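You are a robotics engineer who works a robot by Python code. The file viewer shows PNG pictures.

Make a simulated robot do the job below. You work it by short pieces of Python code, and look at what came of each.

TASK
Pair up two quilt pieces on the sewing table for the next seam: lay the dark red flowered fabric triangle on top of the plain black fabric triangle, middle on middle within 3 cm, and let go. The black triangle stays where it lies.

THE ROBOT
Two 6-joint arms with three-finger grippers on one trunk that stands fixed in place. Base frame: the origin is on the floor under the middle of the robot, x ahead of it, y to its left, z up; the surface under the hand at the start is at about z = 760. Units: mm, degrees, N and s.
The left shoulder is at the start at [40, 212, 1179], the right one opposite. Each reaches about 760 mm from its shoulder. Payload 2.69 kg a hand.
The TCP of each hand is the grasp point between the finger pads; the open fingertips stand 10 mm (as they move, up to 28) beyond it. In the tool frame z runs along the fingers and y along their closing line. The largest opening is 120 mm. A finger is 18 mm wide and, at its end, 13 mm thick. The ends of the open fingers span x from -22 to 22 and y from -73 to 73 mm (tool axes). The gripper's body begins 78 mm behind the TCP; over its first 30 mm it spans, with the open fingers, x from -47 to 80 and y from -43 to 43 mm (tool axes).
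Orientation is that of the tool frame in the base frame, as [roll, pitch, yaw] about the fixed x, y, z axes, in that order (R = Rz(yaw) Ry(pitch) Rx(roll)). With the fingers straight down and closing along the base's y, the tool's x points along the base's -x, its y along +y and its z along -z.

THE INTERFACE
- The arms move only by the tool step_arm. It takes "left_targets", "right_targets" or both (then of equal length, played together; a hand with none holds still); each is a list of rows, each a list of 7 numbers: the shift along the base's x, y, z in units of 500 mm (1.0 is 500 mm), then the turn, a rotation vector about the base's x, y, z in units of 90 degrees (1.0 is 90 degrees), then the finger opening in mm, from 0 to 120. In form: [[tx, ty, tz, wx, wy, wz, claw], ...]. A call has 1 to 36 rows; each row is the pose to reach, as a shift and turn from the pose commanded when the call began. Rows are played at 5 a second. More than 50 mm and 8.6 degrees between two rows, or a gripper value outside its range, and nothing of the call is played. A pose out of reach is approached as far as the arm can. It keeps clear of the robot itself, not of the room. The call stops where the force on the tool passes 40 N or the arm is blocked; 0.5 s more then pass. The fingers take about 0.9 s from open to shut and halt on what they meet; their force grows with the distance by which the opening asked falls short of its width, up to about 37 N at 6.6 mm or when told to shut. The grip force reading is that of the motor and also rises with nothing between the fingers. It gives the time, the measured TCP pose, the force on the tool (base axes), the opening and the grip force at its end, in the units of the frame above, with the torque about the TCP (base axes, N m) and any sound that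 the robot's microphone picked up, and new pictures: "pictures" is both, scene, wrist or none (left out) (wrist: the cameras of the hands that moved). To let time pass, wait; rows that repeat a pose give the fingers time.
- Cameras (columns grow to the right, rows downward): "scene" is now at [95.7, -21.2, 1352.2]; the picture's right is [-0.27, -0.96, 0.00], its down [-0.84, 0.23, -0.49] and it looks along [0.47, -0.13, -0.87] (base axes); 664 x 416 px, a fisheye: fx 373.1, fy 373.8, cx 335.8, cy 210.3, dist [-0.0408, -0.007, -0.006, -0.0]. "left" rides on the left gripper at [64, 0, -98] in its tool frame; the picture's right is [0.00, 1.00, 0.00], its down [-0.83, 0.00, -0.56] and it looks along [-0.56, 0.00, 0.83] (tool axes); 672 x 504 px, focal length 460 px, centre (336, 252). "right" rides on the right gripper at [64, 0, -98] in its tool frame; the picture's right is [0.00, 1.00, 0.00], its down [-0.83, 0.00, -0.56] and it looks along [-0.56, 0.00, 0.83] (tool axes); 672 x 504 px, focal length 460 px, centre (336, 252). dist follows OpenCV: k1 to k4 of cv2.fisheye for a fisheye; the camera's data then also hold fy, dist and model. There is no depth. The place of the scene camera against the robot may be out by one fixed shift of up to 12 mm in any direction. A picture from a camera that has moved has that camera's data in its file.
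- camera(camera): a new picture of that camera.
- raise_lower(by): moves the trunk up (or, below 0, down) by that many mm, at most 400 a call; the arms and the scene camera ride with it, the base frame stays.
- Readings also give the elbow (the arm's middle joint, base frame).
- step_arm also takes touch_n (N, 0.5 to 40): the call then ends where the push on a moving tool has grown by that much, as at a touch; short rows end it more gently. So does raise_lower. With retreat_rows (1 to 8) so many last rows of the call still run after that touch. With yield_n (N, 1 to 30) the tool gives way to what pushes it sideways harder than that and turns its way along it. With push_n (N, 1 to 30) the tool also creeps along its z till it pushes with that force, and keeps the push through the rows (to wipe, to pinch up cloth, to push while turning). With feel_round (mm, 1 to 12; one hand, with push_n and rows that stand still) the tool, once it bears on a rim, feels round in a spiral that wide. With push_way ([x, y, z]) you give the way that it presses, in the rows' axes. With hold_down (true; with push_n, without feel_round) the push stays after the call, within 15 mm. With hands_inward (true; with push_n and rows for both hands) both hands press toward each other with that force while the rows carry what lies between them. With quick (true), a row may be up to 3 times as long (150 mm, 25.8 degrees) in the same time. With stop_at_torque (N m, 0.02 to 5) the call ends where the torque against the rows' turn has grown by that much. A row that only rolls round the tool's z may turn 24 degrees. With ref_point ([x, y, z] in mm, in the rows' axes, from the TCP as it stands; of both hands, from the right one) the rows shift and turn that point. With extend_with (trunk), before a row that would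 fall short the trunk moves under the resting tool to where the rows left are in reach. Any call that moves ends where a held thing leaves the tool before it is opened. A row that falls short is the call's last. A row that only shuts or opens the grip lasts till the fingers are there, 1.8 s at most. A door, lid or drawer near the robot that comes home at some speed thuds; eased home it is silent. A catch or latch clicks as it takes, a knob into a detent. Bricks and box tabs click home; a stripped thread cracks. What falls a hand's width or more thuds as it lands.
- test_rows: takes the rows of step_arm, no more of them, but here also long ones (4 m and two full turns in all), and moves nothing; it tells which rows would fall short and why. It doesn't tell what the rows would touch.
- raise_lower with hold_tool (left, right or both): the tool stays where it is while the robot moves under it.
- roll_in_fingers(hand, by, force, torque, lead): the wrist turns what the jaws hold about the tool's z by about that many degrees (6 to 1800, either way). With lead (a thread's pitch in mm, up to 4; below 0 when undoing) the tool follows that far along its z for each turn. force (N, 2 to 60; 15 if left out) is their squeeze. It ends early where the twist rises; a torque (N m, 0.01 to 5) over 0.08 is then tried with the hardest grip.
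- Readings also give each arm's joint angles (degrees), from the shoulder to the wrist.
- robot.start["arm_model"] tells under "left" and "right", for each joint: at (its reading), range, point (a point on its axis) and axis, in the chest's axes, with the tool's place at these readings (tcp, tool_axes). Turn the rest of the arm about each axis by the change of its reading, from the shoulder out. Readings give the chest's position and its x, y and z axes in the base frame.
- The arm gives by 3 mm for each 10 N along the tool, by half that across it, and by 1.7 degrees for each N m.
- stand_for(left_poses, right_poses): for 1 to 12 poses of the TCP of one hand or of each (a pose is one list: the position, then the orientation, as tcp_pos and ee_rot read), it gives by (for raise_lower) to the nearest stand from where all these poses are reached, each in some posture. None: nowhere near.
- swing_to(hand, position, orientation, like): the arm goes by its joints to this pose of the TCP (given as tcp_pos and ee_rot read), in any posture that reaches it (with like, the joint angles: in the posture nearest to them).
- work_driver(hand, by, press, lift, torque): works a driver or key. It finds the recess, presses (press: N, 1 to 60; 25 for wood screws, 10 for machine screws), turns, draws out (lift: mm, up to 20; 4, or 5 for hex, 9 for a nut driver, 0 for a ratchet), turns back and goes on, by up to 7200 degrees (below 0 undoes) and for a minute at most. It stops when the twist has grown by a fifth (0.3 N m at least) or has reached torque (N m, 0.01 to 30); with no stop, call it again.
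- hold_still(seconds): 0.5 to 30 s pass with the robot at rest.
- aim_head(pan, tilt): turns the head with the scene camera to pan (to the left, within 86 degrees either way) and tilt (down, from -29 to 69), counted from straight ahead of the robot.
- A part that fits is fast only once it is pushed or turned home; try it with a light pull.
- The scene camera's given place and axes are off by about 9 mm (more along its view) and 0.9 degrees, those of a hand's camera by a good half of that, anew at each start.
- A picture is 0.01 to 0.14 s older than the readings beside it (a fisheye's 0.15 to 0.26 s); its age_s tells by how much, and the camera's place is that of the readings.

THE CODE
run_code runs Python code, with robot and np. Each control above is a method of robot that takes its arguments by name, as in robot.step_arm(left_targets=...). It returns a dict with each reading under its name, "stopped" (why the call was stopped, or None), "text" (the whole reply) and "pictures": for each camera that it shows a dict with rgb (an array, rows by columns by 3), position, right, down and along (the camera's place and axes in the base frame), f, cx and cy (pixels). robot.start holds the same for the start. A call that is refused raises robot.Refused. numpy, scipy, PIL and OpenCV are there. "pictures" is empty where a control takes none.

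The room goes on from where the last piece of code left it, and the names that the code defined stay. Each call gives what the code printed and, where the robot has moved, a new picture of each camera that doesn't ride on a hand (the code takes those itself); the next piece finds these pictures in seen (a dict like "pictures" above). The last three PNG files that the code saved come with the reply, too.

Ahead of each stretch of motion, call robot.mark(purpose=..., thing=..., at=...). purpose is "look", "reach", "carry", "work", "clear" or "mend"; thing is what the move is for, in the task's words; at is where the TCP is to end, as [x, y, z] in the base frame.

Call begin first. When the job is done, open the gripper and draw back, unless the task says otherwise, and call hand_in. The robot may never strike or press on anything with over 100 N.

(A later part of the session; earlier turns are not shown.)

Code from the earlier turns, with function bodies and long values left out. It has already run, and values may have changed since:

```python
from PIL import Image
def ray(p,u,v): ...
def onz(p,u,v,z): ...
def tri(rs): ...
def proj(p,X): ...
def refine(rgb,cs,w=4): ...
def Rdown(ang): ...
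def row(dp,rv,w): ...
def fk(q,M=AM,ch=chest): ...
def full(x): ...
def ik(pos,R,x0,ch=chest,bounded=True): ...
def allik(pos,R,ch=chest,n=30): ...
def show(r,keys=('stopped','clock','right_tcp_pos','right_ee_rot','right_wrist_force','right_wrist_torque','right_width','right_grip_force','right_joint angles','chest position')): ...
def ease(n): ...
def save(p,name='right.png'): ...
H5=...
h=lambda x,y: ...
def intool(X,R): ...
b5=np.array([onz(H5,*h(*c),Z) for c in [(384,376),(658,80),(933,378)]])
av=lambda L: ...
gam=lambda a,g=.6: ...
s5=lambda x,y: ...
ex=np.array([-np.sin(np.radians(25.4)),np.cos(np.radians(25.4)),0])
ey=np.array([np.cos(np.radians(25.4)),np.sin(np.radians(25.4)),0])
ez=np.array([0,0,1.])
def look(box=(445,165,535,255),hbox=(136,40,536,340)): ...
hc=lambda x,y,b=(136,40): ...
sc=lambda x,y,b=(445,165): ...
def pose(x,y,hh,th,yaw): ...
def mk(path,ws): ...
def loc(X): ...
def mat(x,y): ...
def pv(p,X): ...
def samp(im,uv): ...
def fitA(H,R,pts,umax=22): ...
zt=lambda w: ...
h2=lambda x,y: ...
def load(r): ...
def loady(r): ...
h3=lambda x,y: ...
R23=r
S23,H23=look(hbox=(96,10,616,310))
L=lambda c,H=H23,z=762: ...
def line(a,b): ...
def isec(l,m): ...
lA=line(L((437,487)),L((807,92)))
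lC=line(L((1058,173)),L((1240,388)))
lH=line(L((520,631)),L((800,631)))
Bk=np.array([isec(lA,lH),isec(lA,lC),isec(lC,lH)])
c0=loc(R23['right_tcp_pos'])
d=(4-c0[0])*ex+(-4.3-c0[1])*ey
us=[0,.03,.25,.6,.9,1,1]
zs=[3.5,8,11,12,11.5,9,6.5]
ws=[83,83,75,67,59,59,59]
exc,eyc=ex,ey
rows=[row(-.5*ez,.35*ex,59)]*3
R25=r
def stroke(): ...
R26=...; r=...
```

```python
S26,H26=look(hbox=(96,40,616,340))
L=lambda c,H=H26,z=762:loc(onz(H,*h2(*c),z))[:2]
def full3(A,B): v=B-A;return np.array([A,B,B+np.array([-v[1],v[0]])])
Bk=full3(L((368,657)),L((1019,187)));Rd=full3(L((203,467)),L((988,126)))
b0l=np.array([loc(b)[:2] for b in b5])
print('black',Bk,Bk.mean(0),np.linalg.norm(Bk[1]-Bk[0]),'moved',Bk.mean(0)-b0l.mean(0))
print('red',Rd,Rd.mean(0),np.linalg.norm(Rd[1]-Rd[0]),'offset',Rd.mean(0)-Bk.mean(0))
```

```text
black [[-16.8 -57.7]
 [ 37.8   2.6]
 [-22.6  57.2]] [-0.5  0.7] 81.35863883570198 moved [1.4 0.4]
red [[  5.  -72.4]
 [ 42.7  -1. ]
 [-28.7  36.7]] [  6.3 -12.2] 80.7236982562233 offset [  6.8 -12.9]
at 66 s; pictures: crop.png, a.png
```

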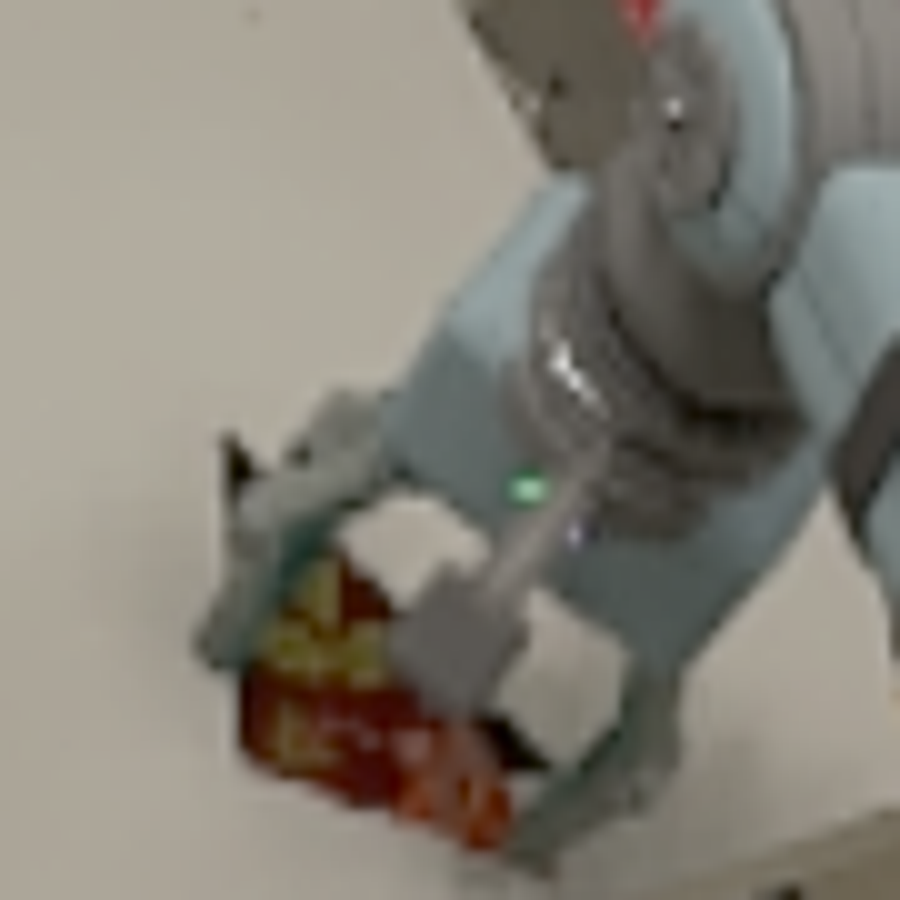

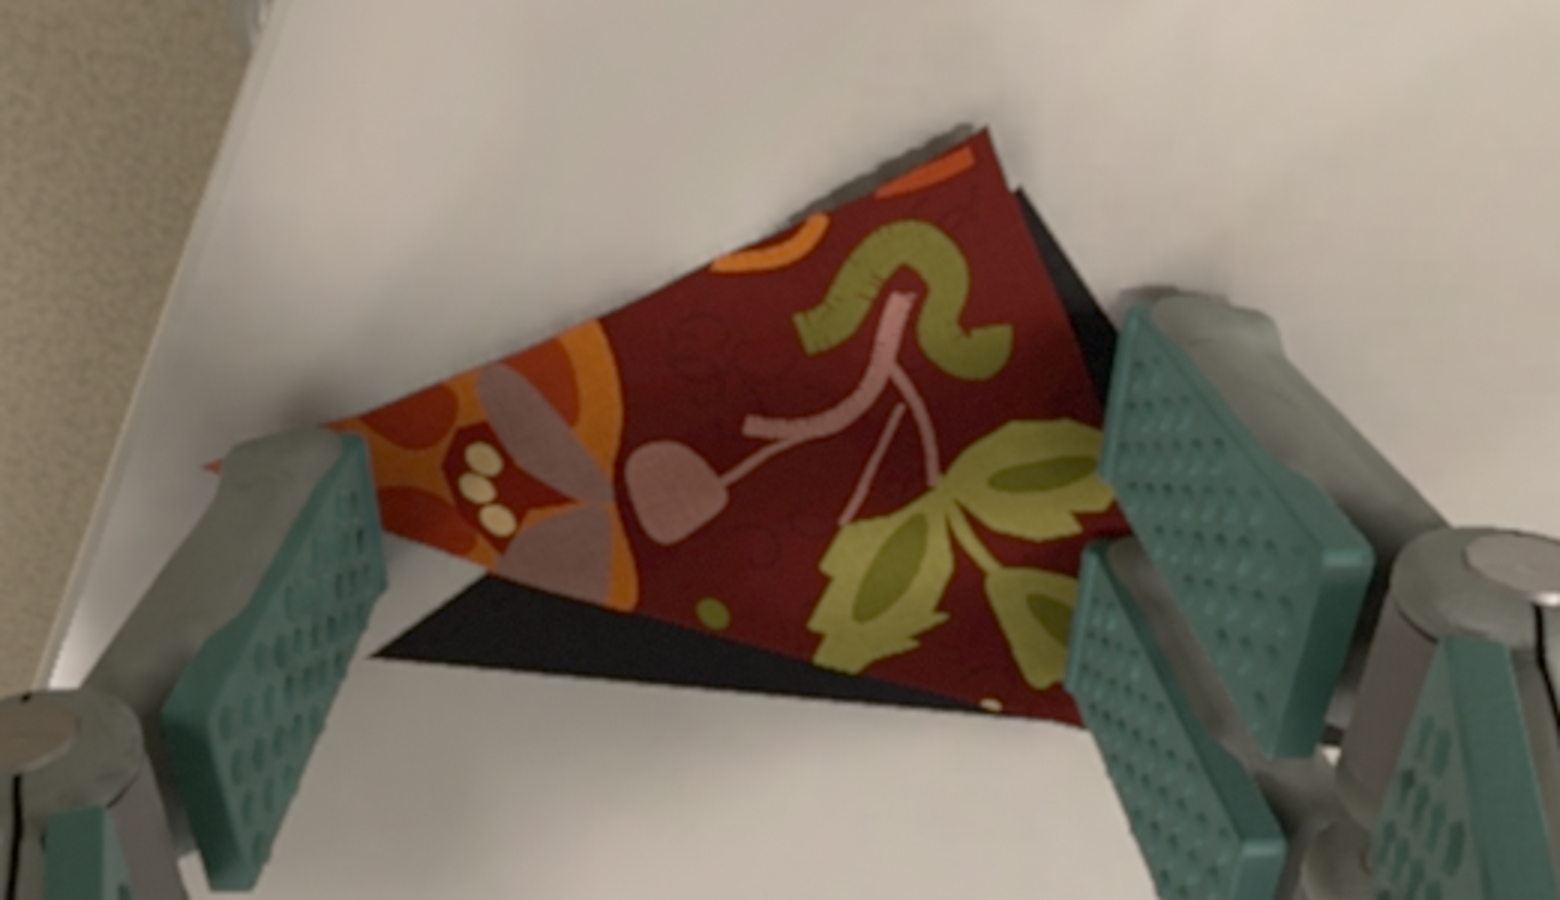

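```python
D=22*ex+18*ey
robot.mark(purpose='clear',thing='dark red flowered fabric triangle',at=(np.array(R26['right_tcp_pos'])+D+115*ez).tolist())
zs=[2,6,14,30,52,76,97,110,115];us=[0,0,0,.08,.3,.58,.82,.96,1];ws=[73,73,73,85,100,115,120,120,120]
rows=[row(D*a+z*ez,[0,0,0],w) for a,z,w in zip(us,zs,ws)]
print(robot.test_rows(right_targets=rows)['text'])
r=robot.step_arm(right_targets=rows);show(r);R27=r
S27,H27=look(hbox=(136,0,536,300))
```

```text
every row is in reach
stopped None
clock 67.6
right_tcp_pos [344.2, -407.7, 900.0]
right_ee_rot [180.0, 0.2, 119.3]
right_wrist_force [-0.2, -0.1, 0.1]
right_wrist_torque [-0.01, -0.04, 0.01]
right_width 119.6
right_grip_force 0.1
right_joint angles [9.8, 39.3, 0.0, 93.0, 39.5, -102.1, 62.5]
chest position [0.5, -1.3, 1309.5]
at 68 s; pictures: scene, crop.png, a.png
```

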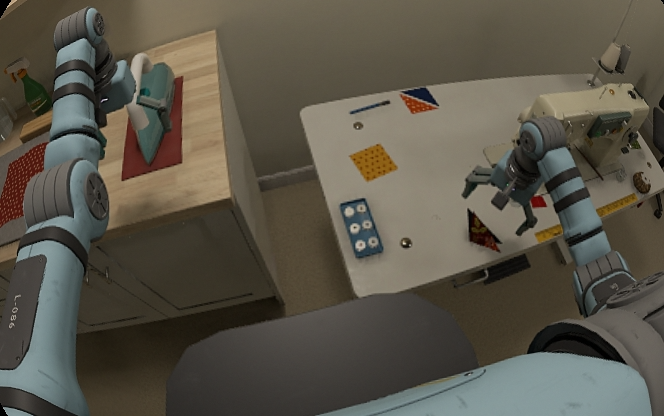

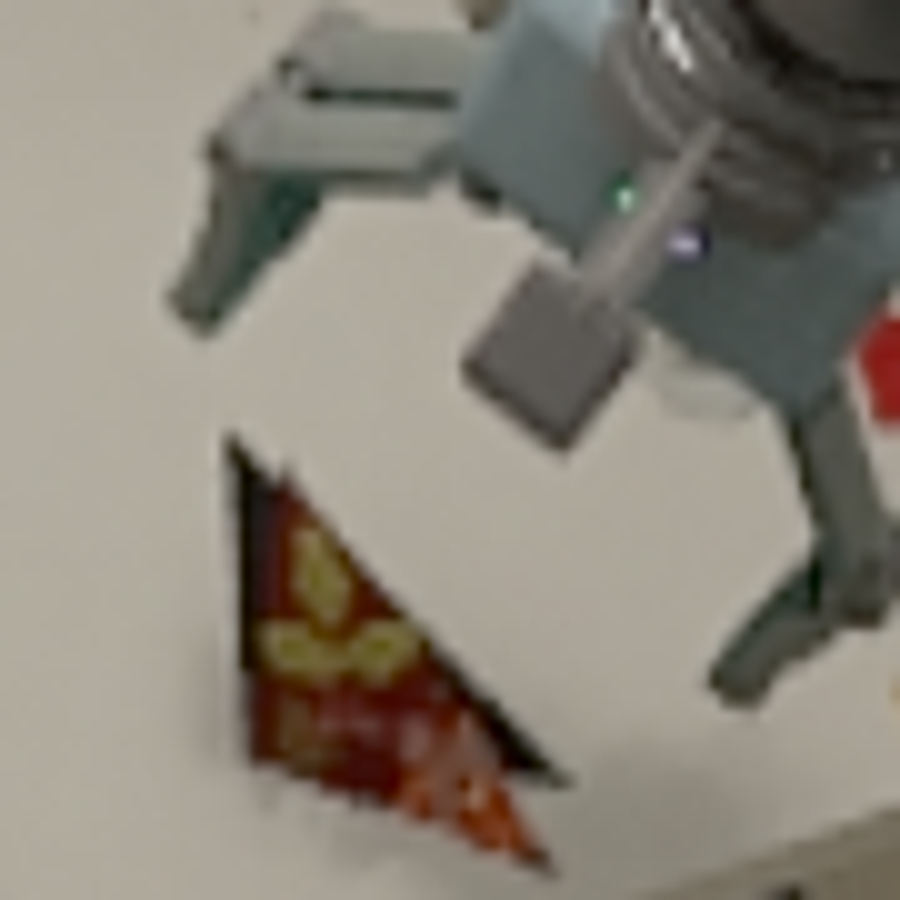

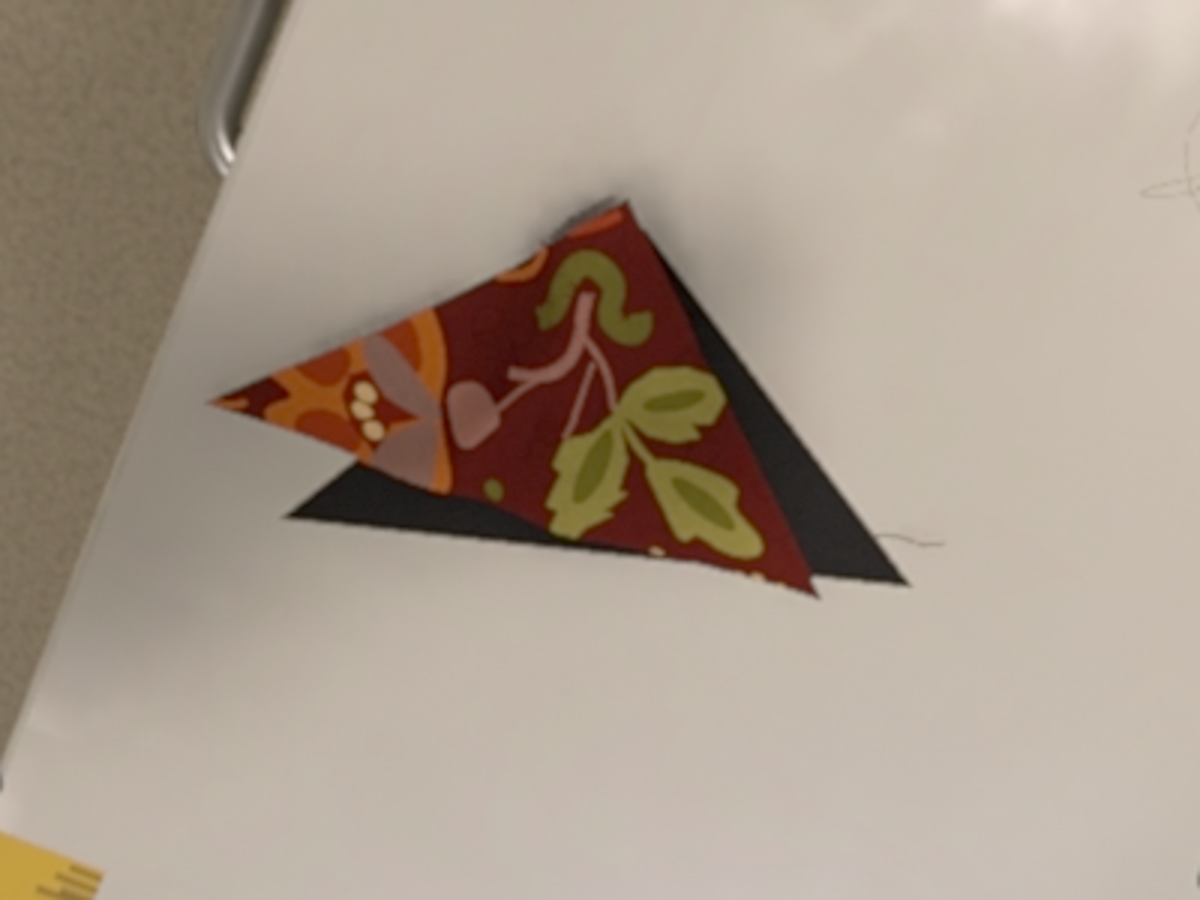

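```python
S28,H28=look(hbox=(136,0,536,300))
L=lambda c:loc(onz(H28,*hc(*c,(136,0)),762))[:2]
Rd=np.array([L(c) for c in [(203,403),(627,200),(821,600)]])
a,c=L((281,518)),L((913,587));m=(a+c)/2;v=(c-a)/2;Bk=np.array([a,m+np.array([v[1],-v[0]]),c])
ang=lambda T:np.degrees(np.arctan2(T[2,0]-T[0,0],T[2,1]-T[0,1]))
print('red',Rd,[round(float(np.linalg.norm(Rd[i]-Rd[(i+1)%3])),1) for i in range(3)],ang(Rd))
print('black',Bk,np.linalg.norm(c-a),ang(Bk),'moved',np.linalg.norm(Bk.mean(0)-b0l.mean(0)))
print('middle to middle',np.linalg.norm(Rd.mean(0)-Bk.mean(0)))
Image.fromarray(gam(S28['avg'],.8)).resize((1328,832),Image.LANCZOS).save('scene.png')
```

```text
red [[  2.3 -73.1]
 [ 41.4  -1.9]
 [-27.8  41.2]] [81.2, 81.6, 118.2] -14.793819886591965
black [[-18.5 -60.7]
 [ 38.2   1.4]
 [-23.8  58.1]] 118.88444149920758 -2.5454861116250047 moved 0.8154099496590389
middle to middle 12.776561425788131
at 68 s; pictures: crop.png, a.png, scene.png
```

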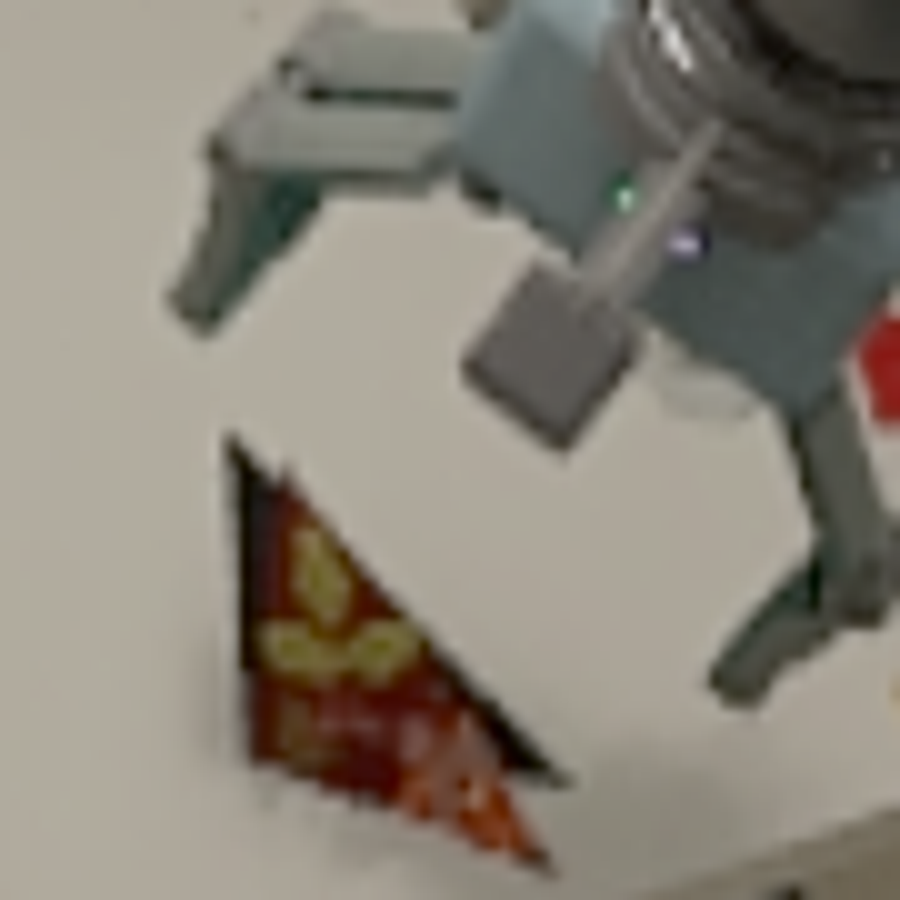

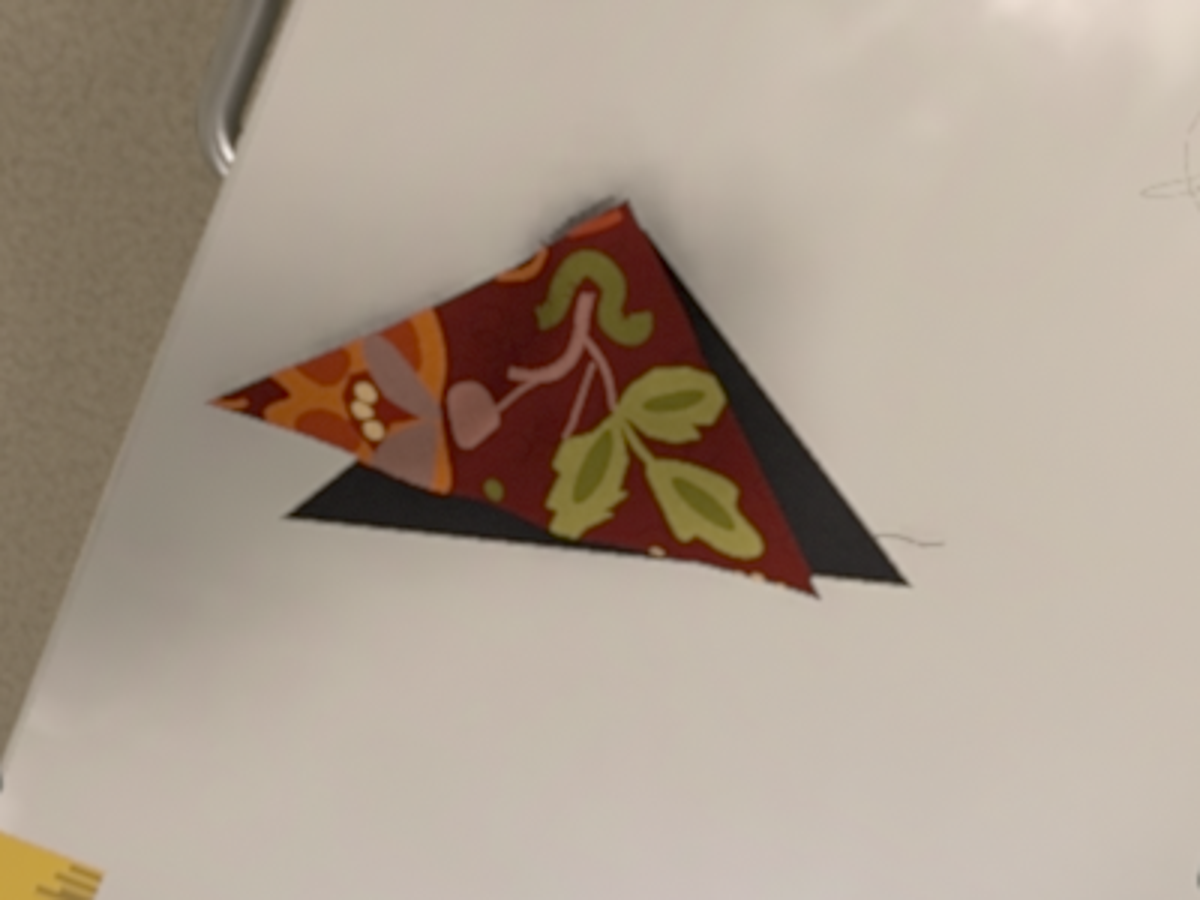

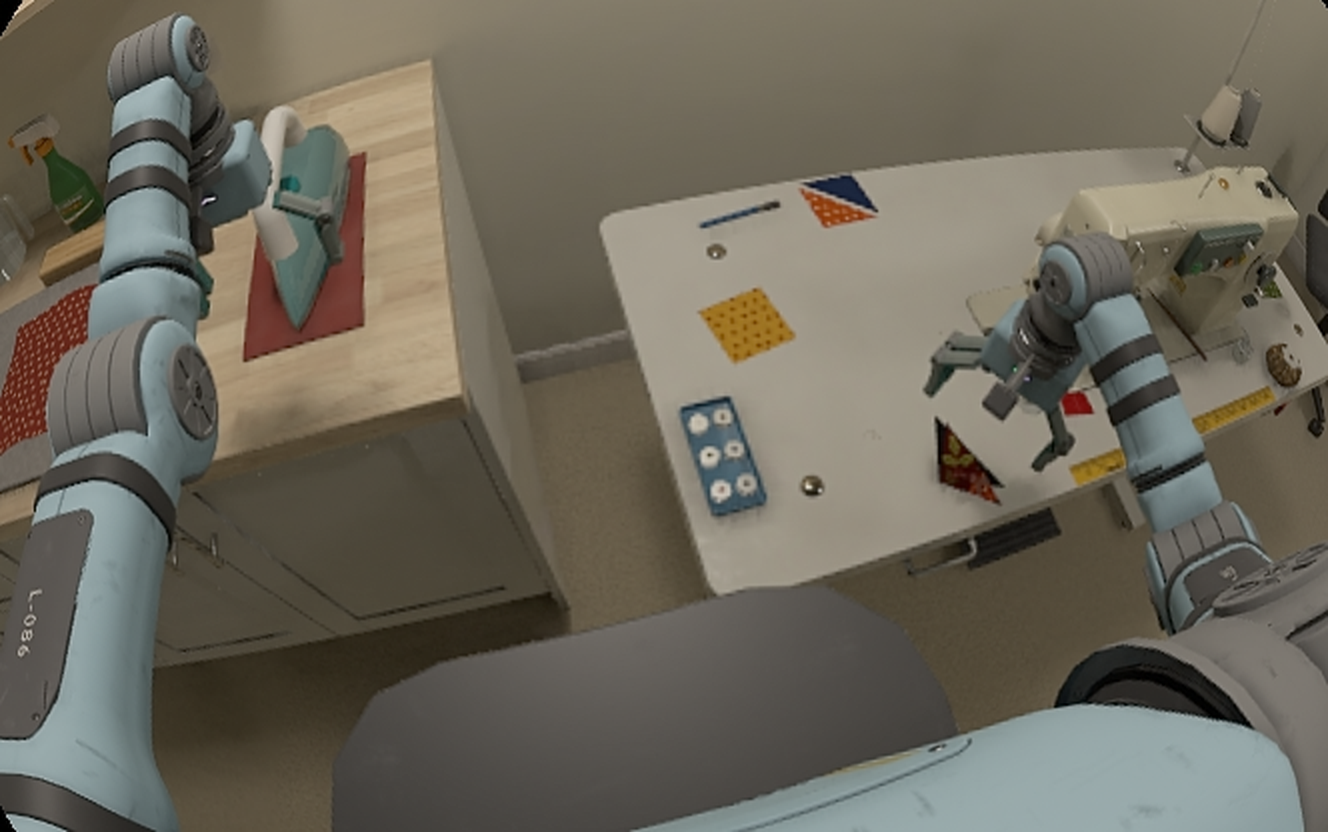

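Request:
hand_in()

```text
Handed in.
```

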